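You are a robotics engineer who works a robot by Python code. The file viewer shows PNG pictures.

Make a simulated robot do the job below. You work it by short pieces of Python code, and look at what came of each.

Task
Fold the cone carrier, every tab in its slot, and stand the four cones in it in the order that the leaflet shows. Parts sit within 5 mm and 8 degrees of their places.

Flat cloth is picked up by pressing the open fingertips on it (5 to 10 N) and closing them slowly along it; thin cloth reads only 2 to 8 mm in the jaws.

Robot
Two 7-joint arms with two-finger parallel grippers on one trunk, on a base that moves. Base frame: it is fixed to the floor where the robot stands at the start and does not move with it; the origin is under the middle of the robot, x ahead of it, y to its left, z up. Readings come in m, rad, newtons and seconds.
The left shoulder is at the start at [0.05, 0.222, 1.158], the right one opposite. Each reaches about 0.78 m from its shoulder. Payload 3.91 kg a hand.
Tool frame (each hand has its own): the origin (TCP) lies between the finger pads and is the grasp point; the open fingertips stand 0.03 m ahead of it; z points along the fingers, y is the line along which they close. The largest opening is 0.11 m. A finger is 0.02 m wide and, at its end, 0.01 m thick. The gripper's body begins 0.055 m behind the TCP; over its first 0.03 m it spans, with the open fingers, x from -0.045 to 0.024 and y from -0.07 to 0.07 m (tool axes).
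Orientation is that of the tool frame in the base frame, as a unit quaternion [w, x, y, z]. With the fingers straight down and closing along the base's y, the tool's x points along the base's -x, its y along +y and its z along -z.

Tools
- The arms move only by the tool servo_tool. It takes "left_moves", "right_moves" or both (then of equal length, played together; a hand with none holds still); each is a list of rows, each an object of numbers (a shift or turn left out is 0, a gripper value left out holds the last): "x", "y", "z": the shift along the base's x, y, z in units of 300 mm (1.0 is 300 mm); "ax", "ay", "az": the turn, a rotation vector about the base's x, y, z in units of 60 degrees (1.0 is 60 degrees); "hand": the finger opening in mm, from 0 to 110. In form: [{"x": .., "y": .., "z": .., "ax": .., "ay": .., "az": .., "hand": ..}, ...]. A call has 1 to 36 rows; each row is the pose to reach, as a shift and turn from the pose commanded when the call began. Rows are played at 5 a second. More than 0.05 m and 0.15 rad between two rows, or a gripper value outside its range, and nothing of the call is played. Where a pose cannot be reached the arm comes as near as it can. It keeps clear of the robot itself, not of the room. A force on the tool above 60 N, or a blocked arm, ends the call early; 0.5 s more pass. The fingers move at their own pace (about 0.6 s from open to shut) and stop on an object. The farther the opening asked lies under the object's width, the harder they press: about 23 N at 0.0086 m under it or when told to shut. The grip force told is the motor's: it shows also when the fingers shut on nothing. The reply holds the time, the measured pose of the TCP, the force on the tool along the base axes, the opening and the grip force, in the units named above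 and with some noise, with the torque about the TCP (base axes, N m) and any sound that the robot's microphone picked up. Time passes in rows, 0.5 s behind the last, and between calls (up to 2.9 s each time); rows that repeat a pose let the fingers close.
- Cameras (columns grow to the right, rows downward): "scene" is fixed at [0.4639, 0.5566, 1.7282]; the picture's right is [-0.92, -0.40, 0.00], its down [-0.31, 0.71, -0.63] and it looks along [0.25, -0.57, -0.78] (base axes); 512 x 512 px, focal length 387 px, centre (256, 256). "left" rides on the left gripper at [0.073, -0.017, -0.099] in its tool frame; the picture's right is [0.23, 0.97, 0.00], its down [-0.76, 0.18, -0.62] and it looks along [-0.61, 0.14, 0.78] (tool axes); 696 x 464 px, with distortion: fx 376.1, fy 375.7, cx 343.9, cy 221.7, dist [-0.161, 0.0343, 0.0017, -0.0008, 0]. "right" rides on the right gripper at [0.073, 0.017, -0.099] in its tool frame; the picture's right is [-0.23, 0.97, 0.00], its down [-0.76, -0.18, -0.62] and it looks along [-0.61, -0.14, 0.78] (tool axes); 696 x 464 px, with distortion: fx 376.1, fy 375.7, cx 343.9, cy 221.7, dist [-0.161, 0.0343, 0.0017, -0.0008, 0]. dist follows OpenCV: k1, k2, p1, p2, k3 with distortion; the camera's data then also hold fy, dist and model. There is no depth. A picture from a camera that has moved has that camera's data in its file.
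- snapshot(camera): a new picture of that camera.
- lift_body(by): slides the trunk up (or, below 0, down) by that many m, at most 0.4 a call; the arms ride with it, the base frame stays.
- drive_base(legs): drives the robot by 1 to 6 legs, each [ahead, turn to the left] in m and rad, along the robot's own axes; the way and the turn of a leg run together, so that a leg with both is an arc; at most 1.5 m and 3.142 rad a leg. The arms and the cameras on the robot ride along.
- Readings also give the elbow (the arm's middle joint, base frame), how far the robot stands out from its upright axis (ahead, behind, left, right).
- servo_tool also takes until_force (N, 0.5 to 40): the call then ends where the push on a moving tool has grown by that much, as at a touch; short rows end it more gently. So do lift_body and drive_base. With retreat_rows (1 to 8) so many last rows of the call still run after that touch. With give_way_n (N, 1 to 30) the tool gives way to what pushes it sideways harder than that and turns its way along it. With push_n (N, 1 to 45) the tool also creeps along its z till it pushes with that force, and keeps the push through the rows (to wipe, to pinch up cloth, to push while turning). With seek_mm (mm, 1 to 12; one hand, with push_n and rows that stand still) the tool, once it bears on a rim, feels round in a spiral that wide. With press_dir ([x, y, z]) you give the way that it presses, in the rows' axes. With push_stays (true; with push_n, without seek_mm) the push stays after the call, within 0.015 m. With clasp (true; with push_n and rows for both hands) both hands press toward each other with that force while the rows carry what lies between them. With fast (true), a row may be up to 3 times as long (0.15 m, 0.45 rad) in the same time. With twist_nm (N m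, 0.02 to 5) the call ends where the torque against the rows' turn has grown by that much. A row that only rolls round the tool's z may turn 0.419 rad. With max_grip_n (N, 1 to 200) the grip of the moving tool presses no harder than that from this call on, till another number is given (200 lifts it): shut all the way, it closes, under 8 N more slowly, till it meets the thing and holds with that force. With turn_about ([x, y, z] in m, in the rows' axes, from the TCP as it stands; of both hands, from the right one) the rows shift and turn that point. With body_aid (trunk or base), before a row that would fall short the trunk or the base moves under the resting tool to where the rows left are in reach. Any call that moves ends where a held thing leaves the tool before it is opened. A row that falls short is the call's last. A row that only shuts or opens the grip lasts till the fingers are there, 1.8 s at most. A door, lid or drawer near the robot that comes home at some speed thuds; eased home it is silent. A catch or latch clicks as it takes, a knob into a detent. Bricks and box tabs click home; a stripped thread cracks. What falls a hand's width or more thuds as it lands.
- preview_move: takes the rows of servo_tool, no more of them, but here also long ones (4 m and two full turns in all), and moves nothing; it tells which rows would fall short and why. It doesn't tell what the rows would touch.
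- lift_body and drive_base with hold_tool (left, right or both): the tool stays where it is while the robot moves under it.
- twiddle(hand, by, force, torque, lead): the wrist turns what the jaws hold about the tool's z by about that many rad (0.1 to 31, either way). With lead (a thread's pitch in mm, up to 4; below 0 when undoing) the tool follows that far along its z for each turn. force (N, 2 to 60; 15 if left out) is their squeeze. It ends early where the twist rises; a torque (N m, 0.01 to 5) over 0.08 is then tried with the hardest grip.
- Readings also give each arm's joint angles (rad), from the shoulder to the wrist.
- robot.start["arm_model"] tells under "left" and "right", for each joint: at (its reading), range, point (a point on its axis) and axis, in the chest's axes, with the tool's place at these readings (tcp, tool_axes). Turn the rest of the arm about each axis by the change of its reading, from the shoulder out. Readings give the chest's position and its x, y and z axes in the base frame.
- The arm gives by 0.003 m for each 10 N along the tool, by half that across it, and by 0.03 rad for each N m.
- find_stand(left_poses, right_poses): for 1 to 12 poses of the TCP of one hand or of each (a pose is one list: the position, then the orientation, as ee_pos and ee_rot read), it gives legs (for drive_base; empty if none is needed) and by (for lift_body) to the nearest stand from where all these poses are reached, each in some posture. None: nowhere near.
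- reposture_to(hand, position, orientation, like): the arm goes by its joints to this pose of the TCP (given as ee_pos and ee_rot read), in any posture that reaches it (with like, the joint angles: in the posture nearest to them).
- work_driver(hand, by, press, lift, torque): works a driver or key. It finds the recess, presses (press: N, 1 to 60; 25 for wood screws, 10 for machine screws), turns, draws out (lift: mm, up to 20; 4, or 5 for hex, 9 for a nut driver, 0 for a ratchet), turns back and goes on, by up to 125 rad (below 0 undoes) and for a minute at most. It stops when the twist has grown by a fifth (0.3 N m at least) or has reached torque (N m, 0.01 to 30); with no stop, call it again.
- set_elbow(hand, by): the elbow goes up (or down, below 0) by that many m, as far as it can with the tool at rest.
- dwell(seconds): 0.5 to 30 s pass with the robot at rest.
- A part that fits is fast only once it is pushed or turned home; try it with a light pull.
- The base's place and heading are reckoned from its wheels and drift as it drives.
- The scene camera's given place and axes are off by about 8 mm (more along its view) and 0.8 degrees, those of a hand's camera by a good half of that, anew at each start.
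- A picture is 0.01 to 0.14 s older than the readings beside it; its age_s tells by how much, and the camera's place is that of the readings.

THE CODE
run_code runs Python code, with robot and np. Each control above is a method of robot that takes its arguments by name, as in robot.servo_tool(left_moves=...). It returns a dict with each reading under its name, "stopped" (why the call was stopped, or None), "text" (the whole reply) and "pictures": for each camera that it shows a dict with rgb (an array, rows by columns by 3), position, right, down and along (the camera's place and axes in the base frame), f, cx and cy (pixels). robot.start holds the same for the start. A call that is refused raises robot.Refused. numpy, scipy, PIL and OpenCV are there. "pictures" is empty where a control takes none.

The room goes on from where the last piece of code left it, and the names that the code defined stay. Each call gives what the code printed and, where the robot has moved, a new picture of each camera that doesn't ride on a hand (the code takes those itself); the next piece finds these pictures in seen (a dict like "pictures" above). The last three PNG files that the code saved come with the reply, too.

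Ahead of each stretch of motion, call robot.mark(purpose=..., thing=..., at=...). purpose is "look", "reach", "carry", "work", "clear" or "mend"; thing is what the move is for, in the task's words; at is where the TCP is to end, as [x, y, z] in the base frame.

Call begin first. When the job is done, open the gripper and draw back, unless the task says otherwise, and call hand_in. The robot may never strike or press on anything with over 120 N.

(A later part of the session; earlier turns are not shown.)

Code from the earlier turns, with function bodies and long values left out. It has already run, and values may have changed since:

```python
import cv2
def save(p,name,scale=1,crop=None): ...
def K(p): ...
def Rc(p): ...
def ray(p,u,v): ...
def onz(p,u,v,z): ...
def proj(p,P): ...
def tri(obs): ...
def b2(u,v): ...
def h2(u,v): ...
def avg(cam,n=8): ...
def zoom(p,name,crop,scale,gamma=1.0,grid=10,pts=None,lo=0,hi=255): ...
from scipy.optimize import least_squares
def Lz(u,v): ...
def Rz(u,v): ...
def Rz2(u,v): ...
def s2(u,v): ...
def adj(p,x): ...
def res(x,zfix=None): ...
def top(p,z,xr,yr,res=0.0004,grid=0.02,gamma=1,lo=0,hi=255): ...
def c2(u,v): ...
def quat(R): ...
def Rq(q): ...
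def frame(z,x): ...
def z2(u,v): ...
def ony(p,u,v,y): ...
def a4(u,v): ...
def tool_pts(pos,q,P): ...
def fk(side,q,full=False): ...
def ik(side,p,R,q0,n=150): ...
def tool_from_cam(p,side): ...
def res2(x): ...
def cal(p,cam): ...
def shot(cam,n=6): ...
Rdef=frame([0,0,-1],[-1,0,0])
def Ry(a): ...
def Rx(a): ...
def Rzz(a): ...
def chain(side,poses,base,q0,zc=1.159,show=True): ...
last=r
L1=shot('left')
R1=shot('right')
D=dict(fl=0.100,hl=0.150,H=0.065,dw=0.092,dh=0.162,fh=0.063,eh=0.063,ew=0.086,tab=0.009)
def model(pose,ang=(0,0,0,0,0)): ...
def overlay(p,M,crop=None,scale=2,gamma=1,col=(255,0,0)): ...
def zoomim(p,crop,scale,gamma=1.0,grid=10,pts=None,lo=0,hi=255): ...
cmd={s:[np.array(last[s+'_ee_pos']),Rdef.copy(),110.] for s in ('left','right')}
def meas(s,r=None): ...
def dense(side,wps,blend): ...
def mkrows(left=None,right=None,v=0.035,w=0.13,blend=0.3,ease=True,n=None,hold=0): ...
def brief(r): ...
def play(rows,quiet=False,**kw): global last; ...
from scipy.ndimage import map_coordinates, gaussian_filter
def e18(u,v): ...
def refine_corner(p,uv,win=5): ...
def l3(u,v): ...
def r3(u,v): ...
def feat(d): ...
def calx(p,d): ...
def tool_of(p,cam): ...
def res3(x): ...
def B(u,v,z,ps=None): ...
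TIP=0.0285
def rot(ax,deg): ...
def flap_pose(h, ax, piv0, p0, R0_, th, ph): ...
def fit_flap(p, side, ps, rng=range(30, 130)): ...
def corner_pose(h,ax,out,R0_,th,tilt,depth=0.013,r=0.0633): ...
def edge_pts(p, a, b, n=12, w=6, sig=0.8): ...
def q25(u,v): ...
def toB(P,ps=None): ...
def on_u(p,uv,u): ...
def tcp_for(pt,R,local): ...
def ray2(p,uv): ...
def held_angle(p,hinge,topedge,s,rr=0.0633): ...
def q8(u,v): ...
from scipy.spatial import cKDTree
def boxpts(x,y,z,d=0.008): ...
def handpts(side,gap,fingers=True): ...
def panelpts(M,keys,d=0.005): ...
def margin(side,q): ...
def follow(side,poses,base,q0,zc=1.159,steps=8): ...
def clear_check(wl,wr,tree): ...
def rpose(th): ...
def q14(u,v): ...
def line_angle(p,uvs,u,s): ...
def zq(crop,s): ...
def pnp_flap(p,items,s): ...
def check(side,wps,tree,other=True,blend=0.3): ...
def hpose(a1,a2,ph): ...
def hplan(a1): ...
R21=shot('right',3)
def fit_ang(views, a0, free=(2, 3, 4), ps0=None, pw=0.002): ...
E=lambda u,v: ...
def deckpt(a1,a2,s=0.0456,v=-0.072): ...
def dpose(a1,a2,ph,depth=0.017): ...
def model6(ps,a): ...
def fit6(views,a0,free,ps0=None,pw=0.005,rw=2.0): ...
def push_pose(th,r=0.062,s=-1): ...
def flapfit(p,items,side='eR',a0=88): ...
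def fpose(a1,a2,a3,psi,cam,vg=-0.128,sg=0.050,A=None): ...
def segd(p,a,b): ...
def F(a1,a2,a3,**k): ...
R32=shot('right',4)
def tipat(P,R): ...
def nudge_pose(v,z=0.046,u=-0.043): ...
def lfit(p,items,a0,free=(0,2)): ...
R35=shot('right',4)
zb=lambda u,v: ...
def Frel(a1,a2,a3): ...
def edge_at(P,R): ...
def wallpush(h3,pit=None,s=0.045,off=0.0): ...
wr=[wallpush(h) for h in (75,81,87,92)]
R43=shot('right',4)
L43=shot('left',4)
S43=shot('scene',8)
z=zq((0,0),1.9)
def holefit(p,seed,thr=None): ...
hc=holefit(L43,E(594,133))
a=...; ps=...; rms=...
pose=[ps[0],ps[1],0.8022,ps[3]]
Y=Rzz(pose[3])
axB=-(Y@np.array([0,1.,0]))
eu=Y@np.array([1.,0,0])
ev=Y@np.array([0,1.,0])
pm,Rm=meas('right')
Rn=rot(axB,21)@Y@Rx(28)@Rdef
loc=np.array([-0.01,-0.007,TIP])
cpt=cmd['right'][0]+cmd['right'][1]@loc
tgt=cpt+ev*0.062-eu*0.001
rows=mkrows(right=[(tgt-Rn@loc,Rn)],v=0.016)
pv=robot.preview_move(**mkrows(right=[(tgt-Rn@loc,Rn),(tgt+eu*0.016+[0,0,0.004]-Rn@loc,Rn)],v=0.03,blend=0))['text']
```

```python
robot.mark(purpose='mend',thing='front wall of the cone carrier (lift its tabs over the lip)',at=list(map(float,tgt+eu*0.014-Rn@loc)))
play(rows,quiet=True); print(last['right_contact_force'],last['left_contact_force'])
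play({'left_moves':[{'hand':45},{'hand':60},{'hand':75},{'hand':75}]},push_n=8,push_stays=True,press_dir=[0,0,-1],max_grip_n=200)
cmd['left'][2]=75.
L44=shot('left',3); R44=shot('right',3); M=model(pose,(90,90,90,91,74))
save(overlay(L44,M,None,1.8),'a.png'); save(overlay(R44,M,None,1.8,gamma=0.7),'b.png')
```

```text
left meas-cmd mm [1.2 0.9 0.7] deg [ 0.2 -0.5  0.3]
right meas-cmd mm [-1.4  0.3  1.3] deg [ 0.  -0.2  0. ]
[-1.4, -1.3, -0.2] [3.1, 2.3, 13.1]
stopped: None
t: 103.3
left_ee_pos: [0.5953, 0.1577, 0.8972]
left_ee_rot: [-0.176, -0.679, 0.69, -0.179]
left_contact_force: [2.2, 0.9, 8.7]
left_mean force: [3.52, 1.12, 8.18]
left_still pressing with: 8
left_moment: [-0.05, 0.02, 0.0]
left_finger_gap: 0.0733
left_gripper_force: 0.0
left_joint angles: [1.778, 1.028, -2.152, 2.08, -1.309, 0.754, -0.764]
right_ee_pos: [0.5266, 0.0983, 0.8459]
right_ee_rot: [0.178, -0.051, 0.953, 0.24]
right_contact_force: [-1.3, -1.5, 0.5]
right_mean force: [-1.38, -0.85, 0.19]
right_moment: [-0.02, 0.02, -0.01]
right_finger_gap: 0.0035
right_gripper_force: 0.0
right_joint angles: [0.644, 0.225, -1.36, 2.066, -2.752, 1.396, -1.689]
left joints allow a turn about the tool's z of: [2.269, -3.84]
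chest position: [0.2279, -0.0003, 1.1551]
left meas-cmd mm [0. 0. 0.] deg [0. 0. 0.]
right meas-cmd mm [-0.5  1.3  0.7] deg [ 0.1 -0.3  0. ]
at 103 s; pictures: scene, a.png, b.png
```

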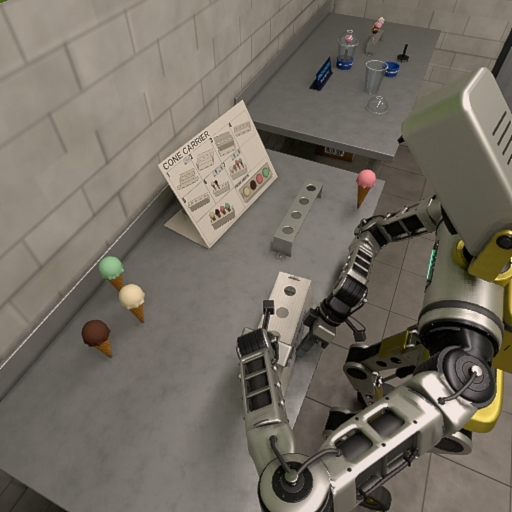

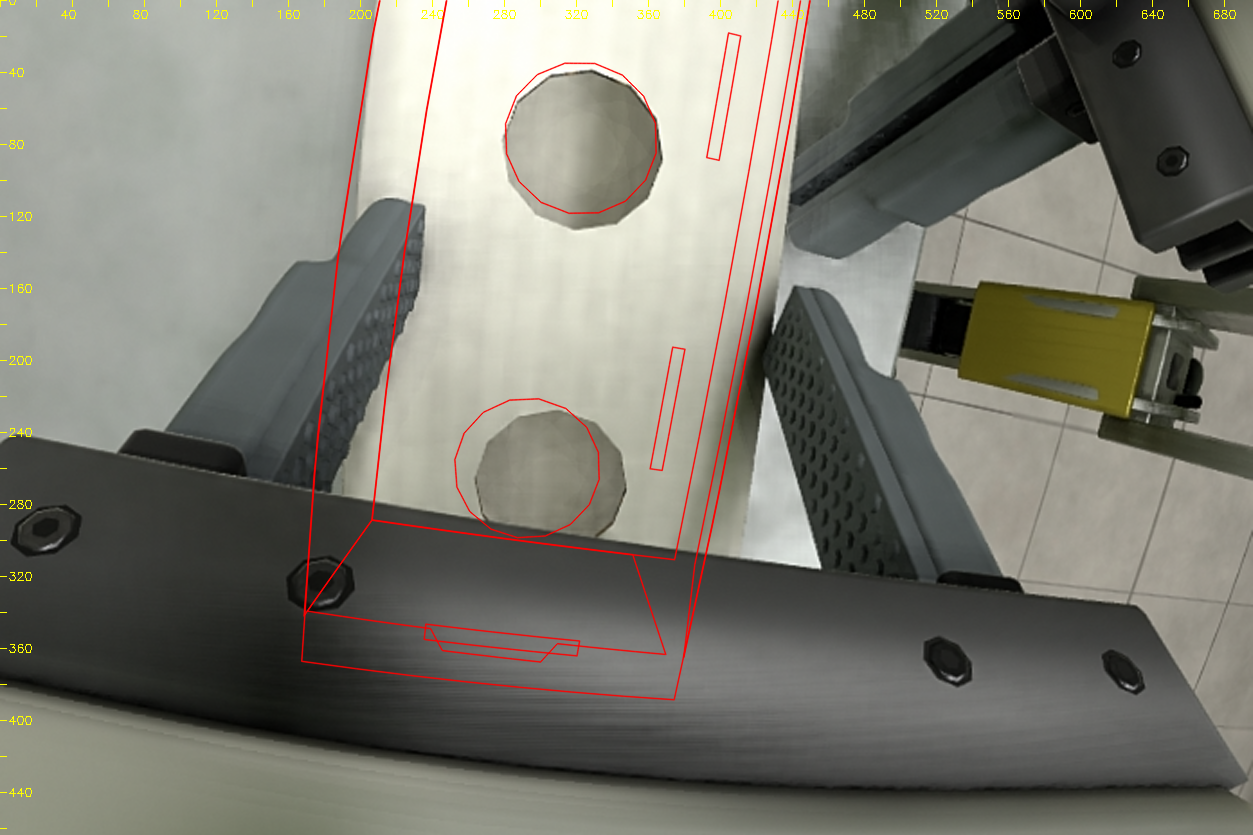

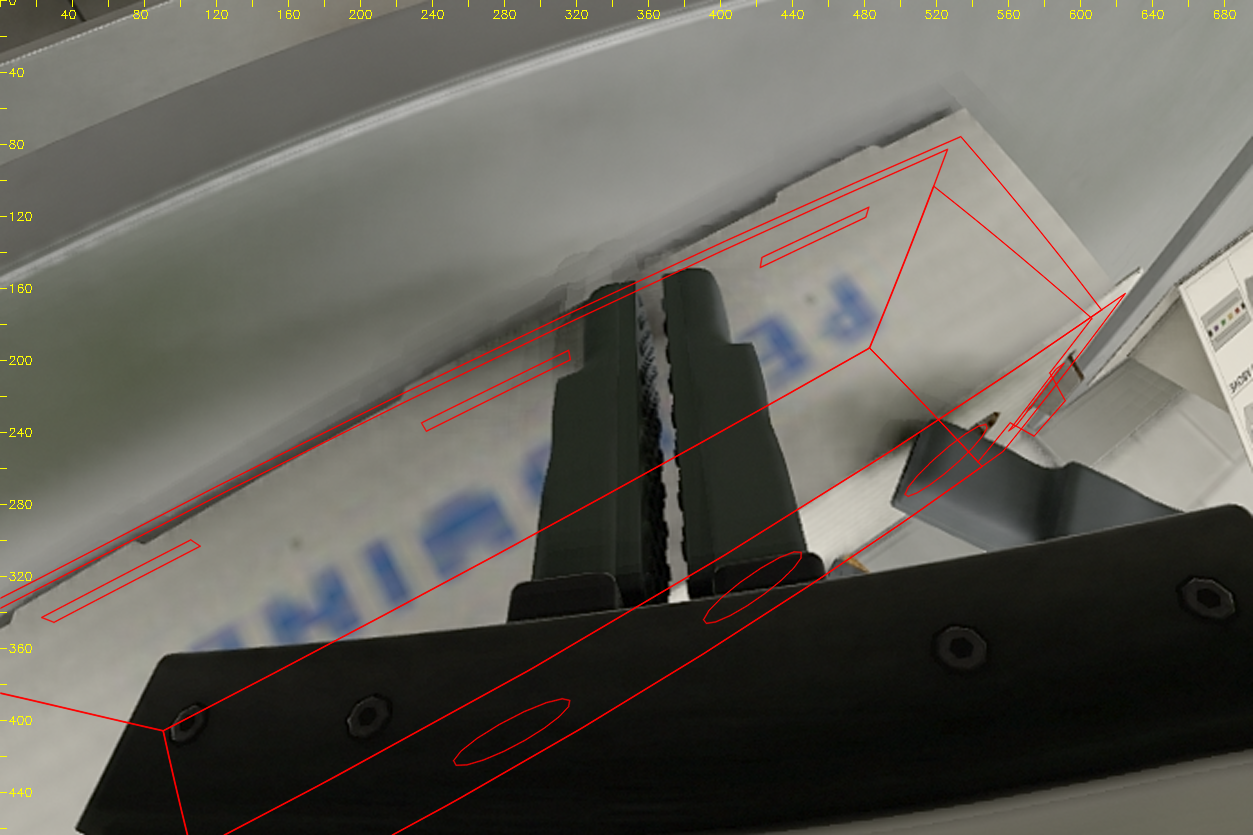

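```python
pl,Rl=meas('left'); farloc=np.array([-0.01,-0.0367,TIP]); fp=Rl@farloc; print(fp)
if fp[0]<0: farloc[1]*=-1; fp=Rl@farloc
rowsL=[{'ay':a_/60.} for a_ in (3.5,7,7)]
play({'left_moves':rowsL},push_n=8,push_stays=True,press_dir=[0,0,-1],turn_about=list(map(float,fp)))
L45=shot('left',4); R45=shot('right',4)
save(zoomim(L45,(0,0,696,464),1.8),'a.png'); save(zoomim(R45,(0,0,696,464),1.8,gamma=0.7),'b.png')
```

```text
[ 0.0369 -0.0056 -0.0295]
stopped: None
t: 104.1
left_ee_pos: [0.5969, 0.1586, 0.9017]
left_ee_rot: [0.211, 0.686, -0.681, 0.141]
left_contact_force: [0.6, 2.3, 12.8]
left_still pressing with: 8
left_moment: [-0.02, -0.52, 0.06]
left_finger_gap: 0.0745
left_gripper_force: 0.0
left_joint angles: [1.758, 0.988, -2.112, 1.998, -1.164, 0.852, -0.826]
right_ee_pos: [0.5263, 0.0982, 0.846]
right_ee_rot: [0.179, -0.052, 0.953, 0.24]
right_contact_force: [-1.2, -1.8, 0.8]
right_moment: [-0.02, 0.04, -0.01]
right_finger_gap: 0.0035
right_gripper_force: 0.2
right_joint angles: [0.644, 0.225, -1.36, 2.066, -2.752, 1.396, -1.689]
left joints allow a turn about the tool's z of: [2.269, -4.014]
chest position: [0.2275, -0.0003, 1.1552]
left meas-cmd mm [0. 0. 0.] deg [0. 0. 0.]
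right meas-cmd mm [-0.8  1.2  0.8] deg [ 0.1 -0.5  0.1]
at 104 s; pictures: scene, a.png, b.png
```

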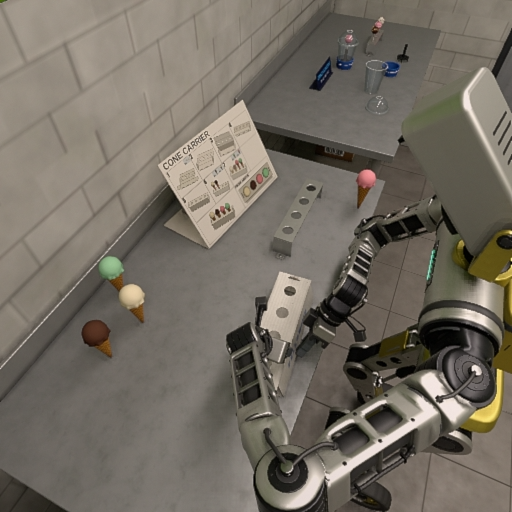

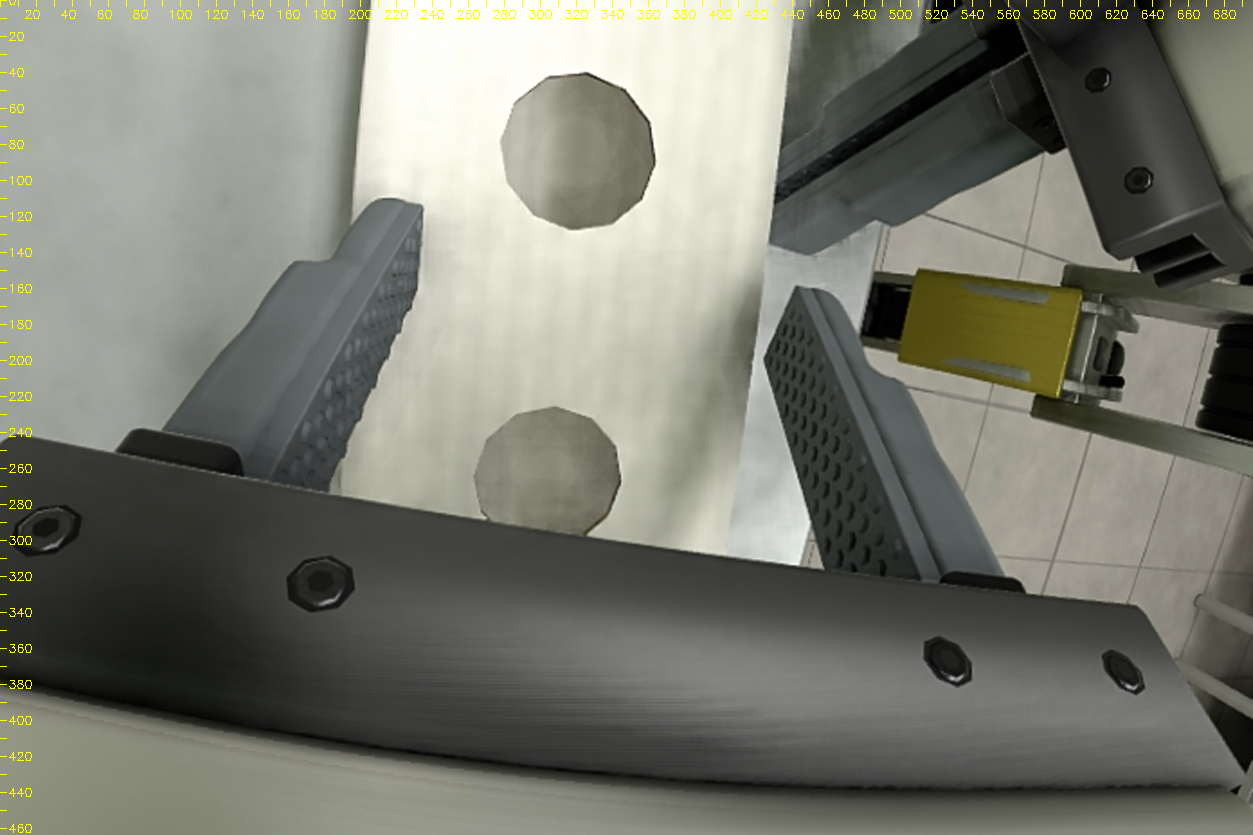

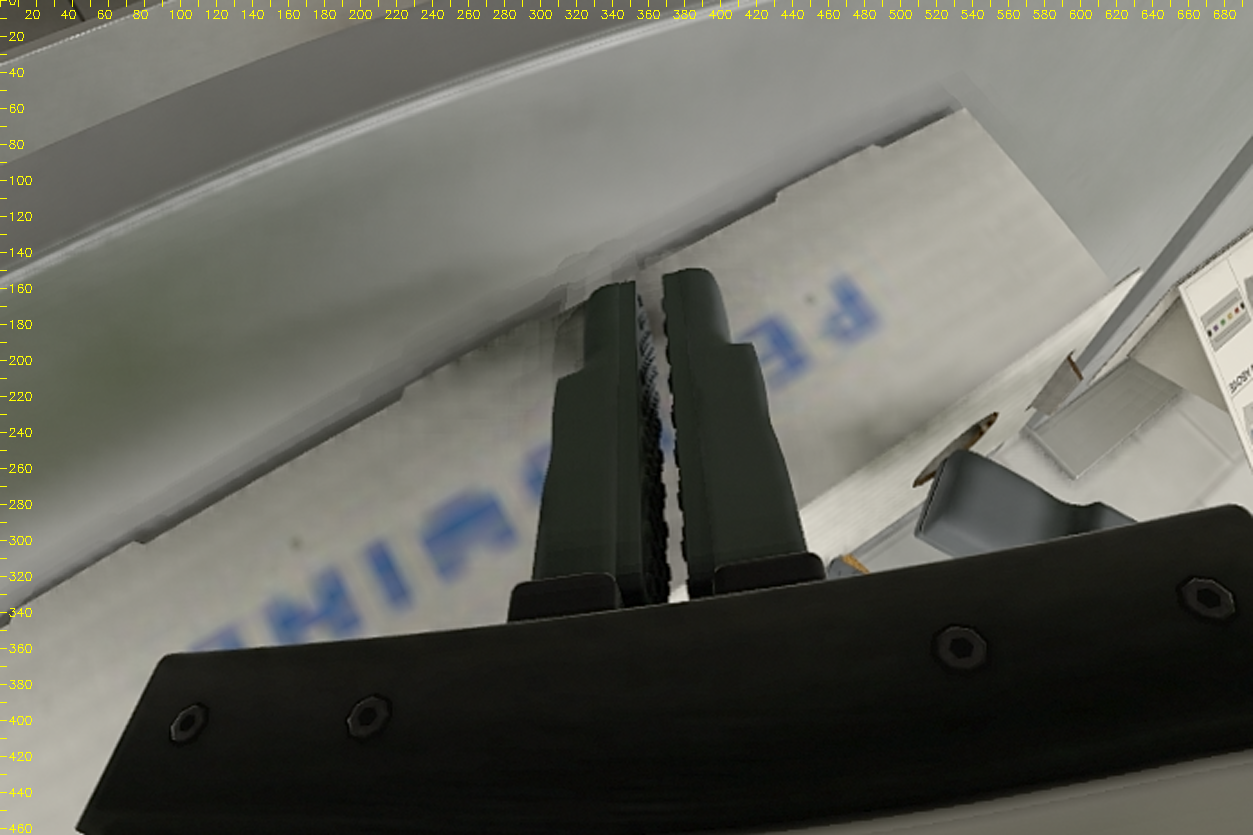

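```python
hc=holefit(L45,E(578,151)); hc2=E(547,478)
a,ps,rms=fit6([(L45,[('h2','c',hc),('h3','c',hc2)]),(R45,[('front',2,E(966,108)),('deck',2,E(1141,270)),('h3','c',E(956,450))])],[90,90,90,91,74],(3,4),rw=0.1,pw=0.02); print(a,ps,rms)
pose=[ps[0],ps[1],0.8022,ps[3]]; Y=Rzz(pose[3]); axB=-(Y@np.array([0,1.,0])); eu=Y@np.array([1.,0,0]); ev=Y@np.array([0,1.,0])
pm,Rm=meas('right'); print('contact',toB(pm+Rm@loc),'left far tip',toB(meas('left')[0]+meas('left')[1]@farloc))
play(mkrows(right=[(cmd['right'][0]+[0,0,0.004]+eu*0.0012,cmd['right'][1])],n=2,hold=2))
R46=shot('right',4); L46=shot('left',3)
save(np.vstack([zoomim(R45,(330,30,660,260),2.6,gamma=0.7),zoomim(R46,(330,30,660,260),2.6,gamma=0.7)]),'a.png')
```

```text
[90.     90.     90.     91.2539 72.0431] [ 0.6523  0.0843  0.8021  4.8064 -0.0012  0.0001] 0.5180083542034283
contact [-0.1043  0.0303  0.021 ] left far tip [-0.0161  0.0703  0.0663]
stopped: None
t: 105.0
left_ee_pos: [0.5982, 0.1591, 0.9011]
left_ee_rot: [0.211, 0.687, -0.681, 0.142]
left_contact_force: [1.4, 0.4, 7.8]
left_mean force: [1.88, 0.68, 8.33]
left_still pressing with: 8
left_moment: [-0.04, -0.39, 0.01]
left_finger_gap: 0.0749
left_gripper_force: 0.7
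left_joint angles: [1.758, 0.988, -2.11, 1.997, -1.164, 0.852, -0.824]
right_ee_pos: [0.5281, 0.0977, 0.8482]
right_ee_rot: [0.177, -0.051, 0.953, 0.24]
right_contact_force: [-1.5, -1.0, -1.7]
right_mean force: [-1.87, 0.09, -1.11]
right_moment: [0.04, 0.06, 0.02]
right_finger_gap: 0.0035
right_gripper_force: 0.1
right_joint angles: [0.653, 0.223, -1.353, 2.068, -2.74, 1.403, -1.691]
right joints allow a turn about the tool's z of: [4.887, -3.142]
chest position: [0.2278, -0.0002, 1.1551]
left meas-cmd mm [ 1.3  0.5 -0.6] deg [-0.1 -0.1  0.1]
right meas-cmd mm [-0.2  0.6 -1. ] deg [ 0.1 -0.2  0.1]
at 105 s; pictures: scene, a.png
```

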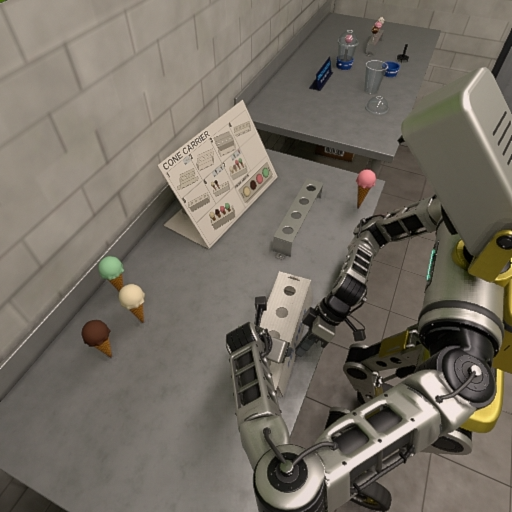

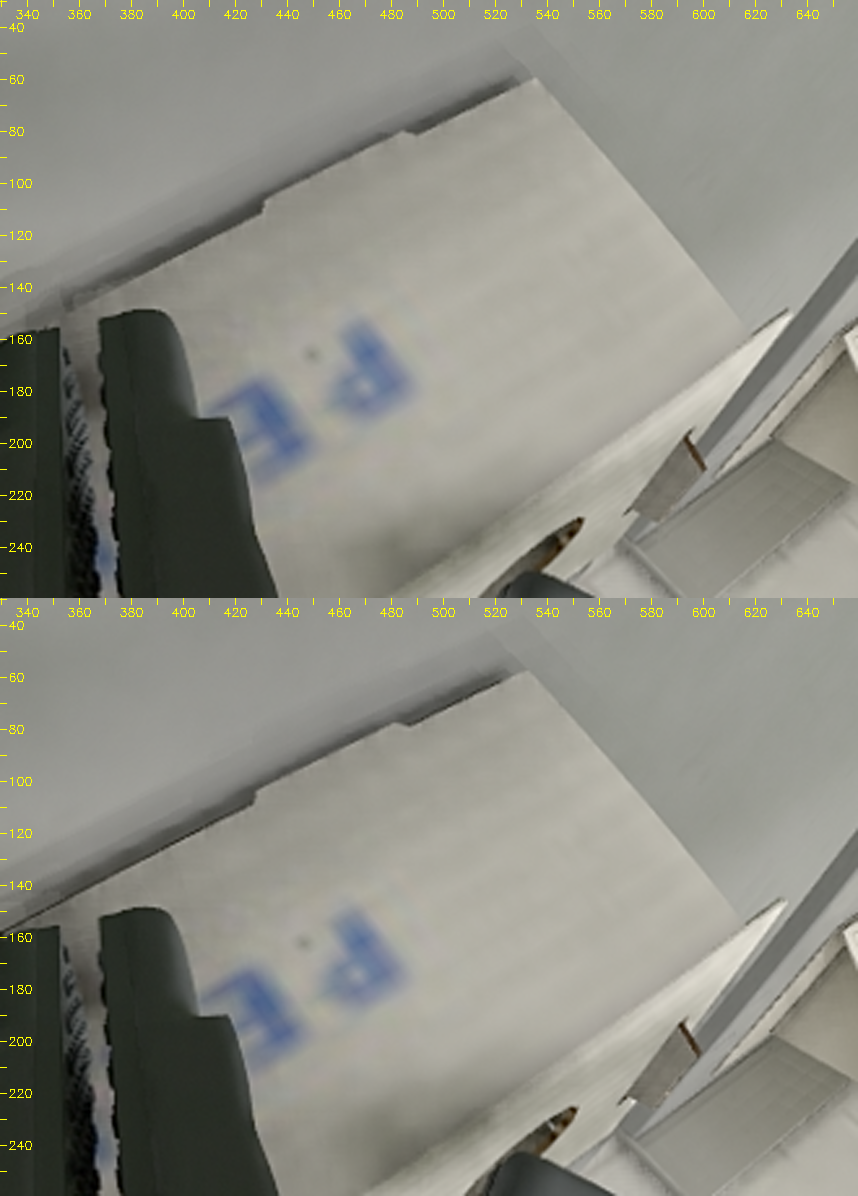

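```python
play({'left_moves':[{}]*3},push_n=3.5,push_stays=True,press_dir=[0,0,-1],quiet=True); print(last['left_mean force'],last['right_mean force'])
play(mkrows(right=[(cmd['right'][0]+[0,0,0.003]+eu*0.002,cmd['right'][1])],n=2,hold=2))
R47=shot('right',4); L47=shot('left',3)
save(np.vstack([zoomim(R46,(330,30,660,260),2.6,gamma=0.7),zoomim(R47,(330,30,660,260),2.6,gamma=0.7)]),'a.png')
```

```text
left meas-cmd mm [0. 0. 0.] deg [0. 0. 0.]
right meas-cmd mm [-0.1  0.7 -0.7] deg [ 0.1 -0.2  0.1]
[2.13, 0.01, 5.38] [-2.14, -0.3, -1.13]
stopped: None
t: 106.8
left_ee_pos: [0.5977, 0.1582, 0.9021]
left_ee_rot: [0.213, 0.687, -0.681, 0.138]
left_contact_force: [2.0, 0.2, 4.2]
left_mean force: [2.09, -0.01, 4.36]
left_still pressing with: 3.5
left_moment: [-0.03, -0.21, 0.04]
left_finger_gap: 0.0749
left_gripper_force: 1.3
left_joint angles: [1.759, 0.986, -2.108, 1.997, -1.159, 0.86, -0.824]
right_ee_pos: [0.5287, 0.0976, 0.8517]
right_ee_rot: [0.177, -0.051, 0.953, 0.24]
right_contact_force: [-1.4, -0.6, -0.9]
right_mean force: [-2.36, -0.18, -1.12]
right_moment: [0.02, 0.1, 0.0]
right_finger_gap: 0.0035
right_gripper_force: 0.0
right_joint angles: [0.66, 0.222, -1.347, 2.07, -2.731, 1.408, -1.691]
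right joints allow a turn about the tool's z of: [4.887, -3.142]
chest position: [0.228, -0.0002, 1.1551]
left meas-cmd mm [0.1 0.  0.4] deg [0. 0. 0.]
right meas-cmd mm [-1.6  0.3 -0.5] deg [ 0.1 -0.2  0.1]
at 107 s; pictures: scene, a.png
```

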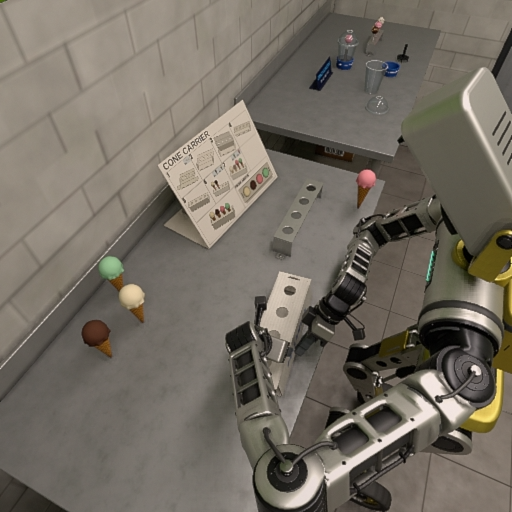

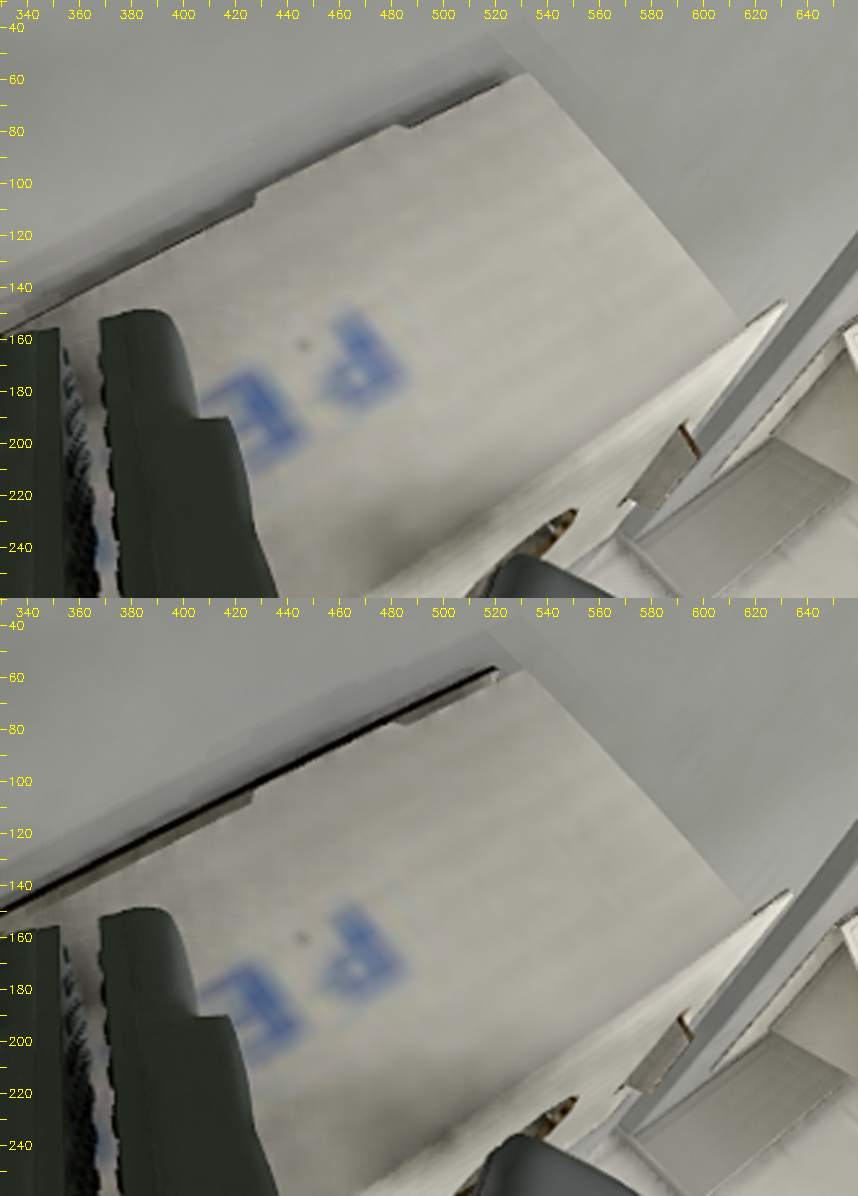

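```python
pm,Rm=meas('right'); print('contact',toB(pm+Rm@loc))
robot.mark(purpose='work',thing='front wall of the cone carrier (tabs over their slots)',at=list(map(float,pm+eu*0.012)))
play(mkrows(right=[(cmd['right'][0]+[0,0,0.0003]+eu*0.011,cmd['right'][1])],n=5,ease=False,hold=1),until_force=2.5)
R48=shot('right',4); L48=shot('left',3)
save(zoomim(R48,(0,20,696,400),1.9,gamma=0.7),'a.png'); save(zoomim(R48,(360,30,600,170),5,gamma=0.7),'b.png')
```

```text
contact [-0.102   0.0295  0.0266]
stopped: None
t: 108.2
left_ee_pos: [0.5977, 0.1583, 0.9018]
left_ee_rot: [0.213, 0.687, -0.681, 0.138]
left_contact_force: [2.2, 0.0, 3.3]
left_still pressing with: 3.5
left_moment: [-0.01, -0.23, 0.03]
left_finger_gap: 0.0751
left_gripper_force: 1.4
left_joint angles: [1.758, 0.986, -2.108, 1.995, -1.159, 0.86, -0.824]
right_ee_pos: [0.5395, 0.0987, 0.8538]
right_ee_rot: [0.177, -0.052, 0.953, 0.24]
right_contact_force: [-2.3, 0.6, -0.7]
right_moment: [-0.03, 0.11, 0.03]
right_finger_gap: 0.0039
right_gripper_force: 0.0
right_joint angles: [0.66, 0.216, -1.319, 2.044, -2.712, 1.398, -1.724]
right joints allow a turn about the tool's z of: [5.061, -3.142]
chest position: [0.228, -0.0002, 1.1554]
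heard: click, click, click
left meas-cmd mm [0.1 0.1 0.1] deg [0. 0. 0.]
right meas-cmd mm [-1.8  0.5  1.3] deg [ 0.1 -0.2  0.2]
at 108 s; pictures: scene, a.png, b.png
```

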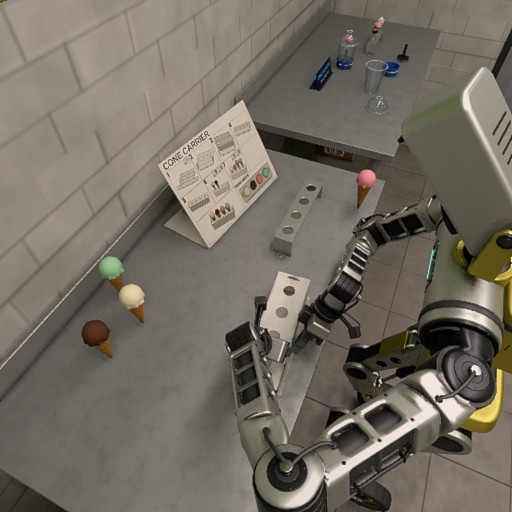

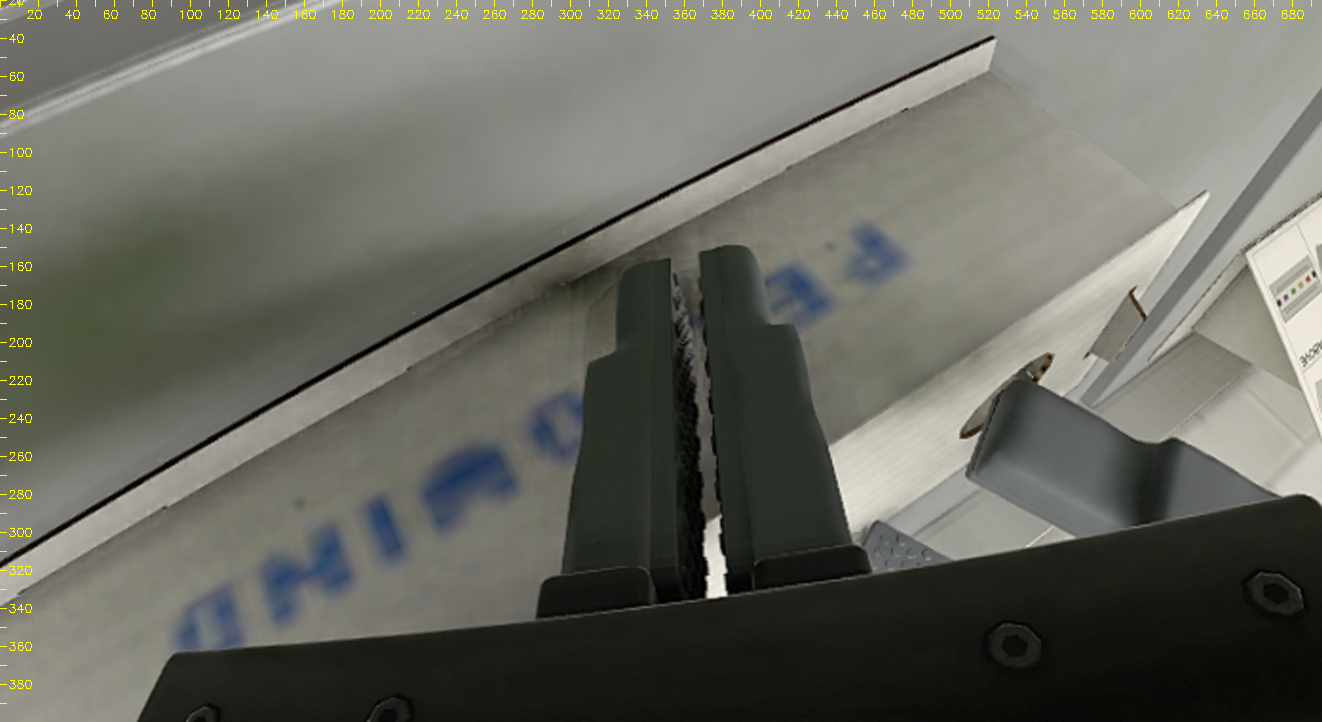

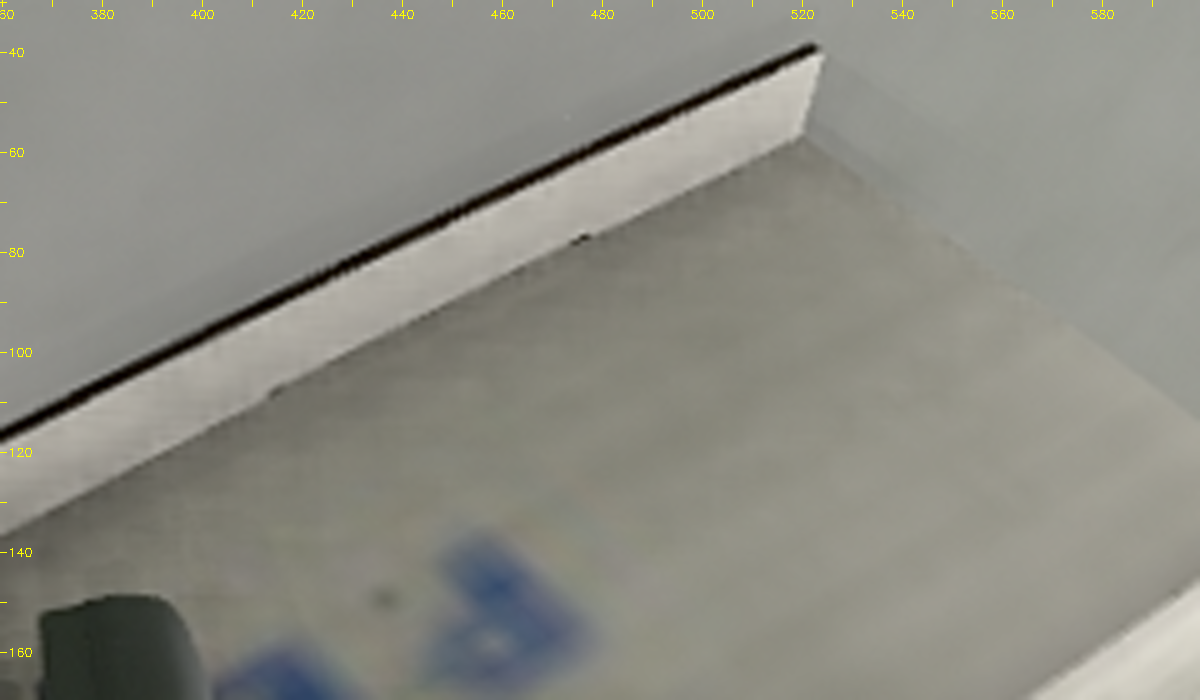

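```python
def cone_px(p,col):
    im=np.asarray(p['rgb'],np.uint8); hsv=cv2.cvtColor(im,cv2.COLOR_RGB2HSV); return hsv
for n,p in (('R35',R35),('R32',R32),('R21',R21)): print(n,p['position'])
save(zoomim(R35,(440,95,610,275),6),'a.png'); save(zoomim(R21,(455,90,696,245),5),'b.png'); save(zoomim(R32,(530,0,696,200),5.5),'c.png')
```

```text
R35 [ 0.4271 -0.1164  0.9747]
R32 [ 0.5489 -0.12    1.0916]
R21 [0.545  0.0164 0.9234]
at 108 s; pictures: a.png, b.png, c.png
```

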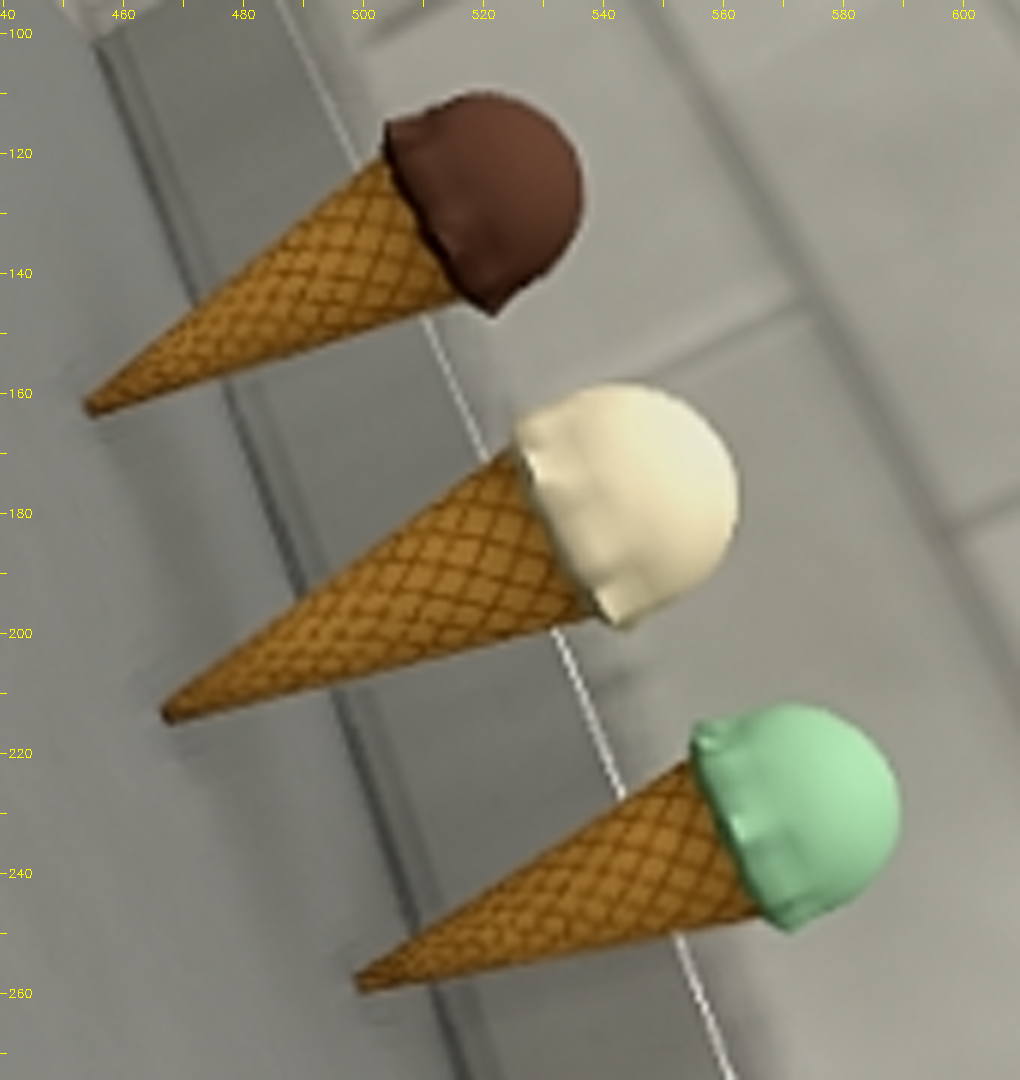

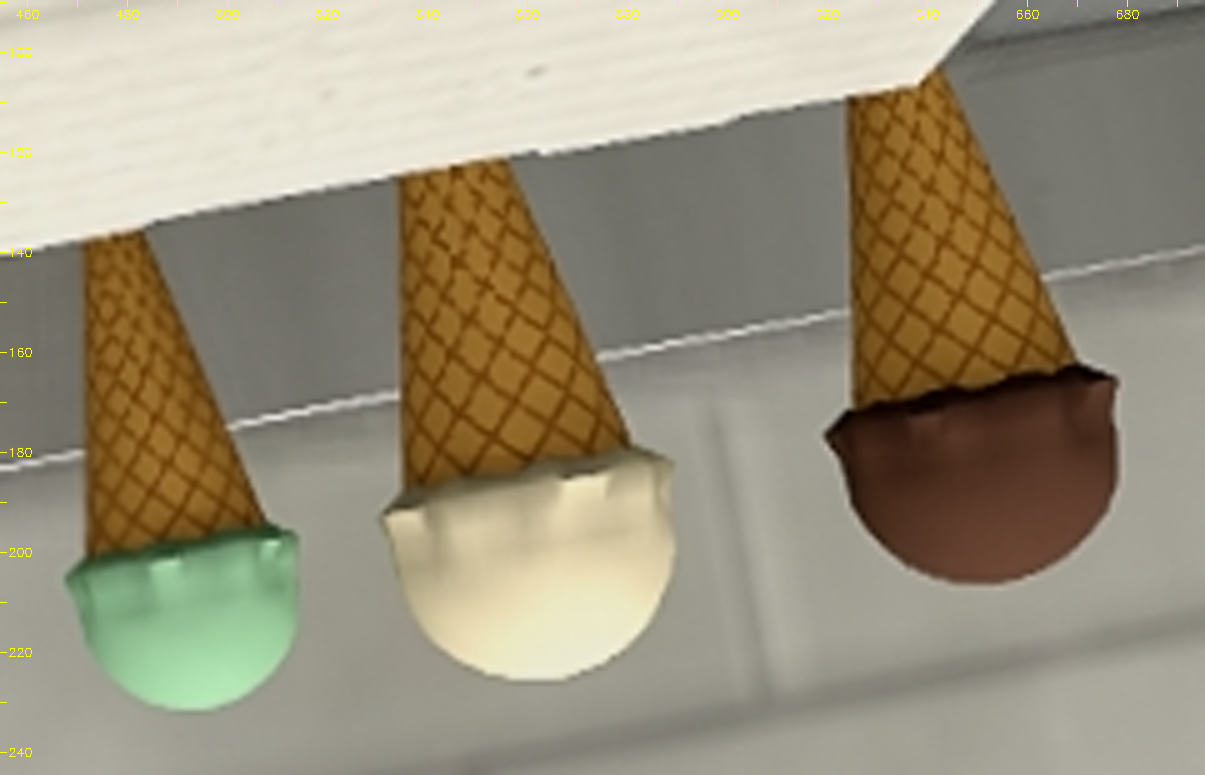

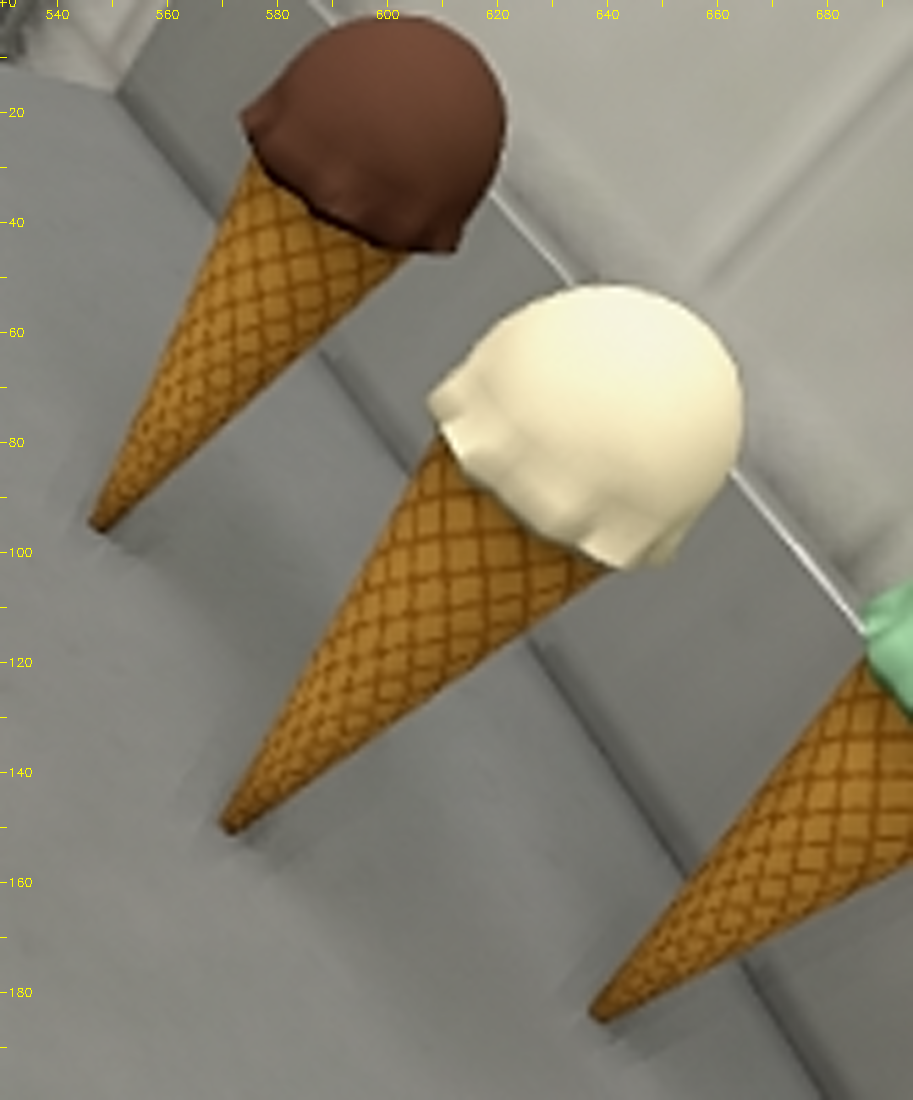

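```python
za=zq((440,95),6); zb=zq((455,90),5); zc=zq((530,0),5.5)
L1c=cal(L1['raw'],'left'); R1c=cal(R1['raw'],'right')
tips={'cho':[(R35,*za(88,408)),(R32,*zc(97,526)),(L1c,*h2(534,443))],'van':[(R35,*za(165,715)),(R32,*zc(227,827)),(L1c,*h2(441.5,419)),(R1c,*h2(830.5,423.5))],'mint':[(R35,*za(358,985)),(R32,*zc(596,1016))]}
tops={'cho':[(R35,*za(487,190)),(R32,*zc(392,128)),(R21,*zb(981,452))],'van':[(R35,*za(628,494)),(R32,*zc(610,410)),(R21,*zb(535,545))],'mint':[(R35,*za(797,806)),(R21,*zb(188,603))]}
ZTAB=0.8006
CONE={}
for n in tips:
    print(n,'tip on table',[onz(p,u,v,ZTAB)[:2].round(4) for p,u,v in tips[n]]); P,e=tri(tops[n]+tips[n][:0]); print('   scoop',P,np.round(e,4))
    # joint: vertical cone, unknown x,y,hs
    def f(x):
        r=[]
        for p,u,v in tips[n]: r+=list(proj(p,[x[0],x[1],ZTAB])[0]-[u,v])
        for p,u,v in tops[n]: r+=list((proj(p,[x[0],x[1],ZTAB+x[2]])[0]-[u,v])*0.7)
        return np.r_[r,(x[2]-0.126)/0.002]
    so=least_squares(f,[P[0],P[1],0.126]); CONE[n]=so.x[:2]; print('   joint',so.x,np.abs(so.fun).max())
print('pink',onz(R1c,*h2(152.5,138),ZTAB))
# profile of the vanilla cone from R21 and R35
def prof(p,c,uv):
    o,r=ray(p,*uv); c3=np.array([c[0],c[1],0]); n=c3[:2]-o[:2]; t=(n@r[:2])/(r[:2]@r[:2]); P=o+t*r; return round(float(np.hypot(*(P[:2]-c))),4),round(P[2]-ZTAB,4)
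c=CONE['van']
print([prof(R21,c,zb(*q)) for q in ((399,178),(507,160),(405,487),(631,445),(381,516),(672,462),(676,540),(398,585),(540,682))])
print([prof(R35,c,za(*q)) for q in ((160,708),(168,723),(511,447),(594,617),(515,428),(628,629),(735,455))])
```

```text
cho tip on table [array([0.967 , 0.3018]), array([0.9744, 0.3075]), array([0.973 , 0.3037])]
   scoop [0.9842 0.3134 0.9293] [0.0011 0.0011 0.002 ]
   joint [0.9738 0.3054 0.1291] 1.6619993143321266
van tip on table [array([0.9508, 0.185 ]), array([0.9567, 0.1888]), array([0.9565, 0.1863]), array([1.0618, 0.1364])]
   scoop [0.9665 0.1932 0.9307] [0.0011 0.0014 0.0018]
   joint [0.9765 0.1851 0.1286] 36.0835590475576
mint tip on table [array([1.0501, 0.1327]), array([1.059 , 0.1365])]
   scoop [1.0486 0.1322 0.9302] [0.0009 0.0009]
   joint [1.0574 0.1353 0.1281] 1.1277785547176222
pink [ 0.5321 -0.4929  0.8006]
[(0.0023, np.float64(0.0421)), (0.0212, np.float64(0.0443)), (0.0154, np.float64(0.1113)), (0.0336, np.float64(0.1119)), (0.0219, np.float64(0.1167)), (0.0411, np.float64(0.1173)), (0.0388, np.float64(0.134)), (0.0211, np.float64(0.1328)), (0.0052, np.float64(0.1598))]
[(0.0151, np.float64(-0.0068)), (0.0104, np.float64(-0.0067)), (0.0369, np.float64(0.1087)), (0.0117, np.float64(0.108)), (0.0408, np.float64(0.1119)), (0.0181, np.float64(0.1144)), (0.0102, np.float64(0.1567))]
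at 108 s; pictures: none, as the robot has not moved
```

```python
import inspect
S=shot('scene'); L=shot('left'); Rr=shot('right')
save(S,'s.png',2); save(L,'l.png',1.5); save(Rr,'r.png',1.5)
```

```text
at 108 s; pictures: s.png, l.png, r.png
```

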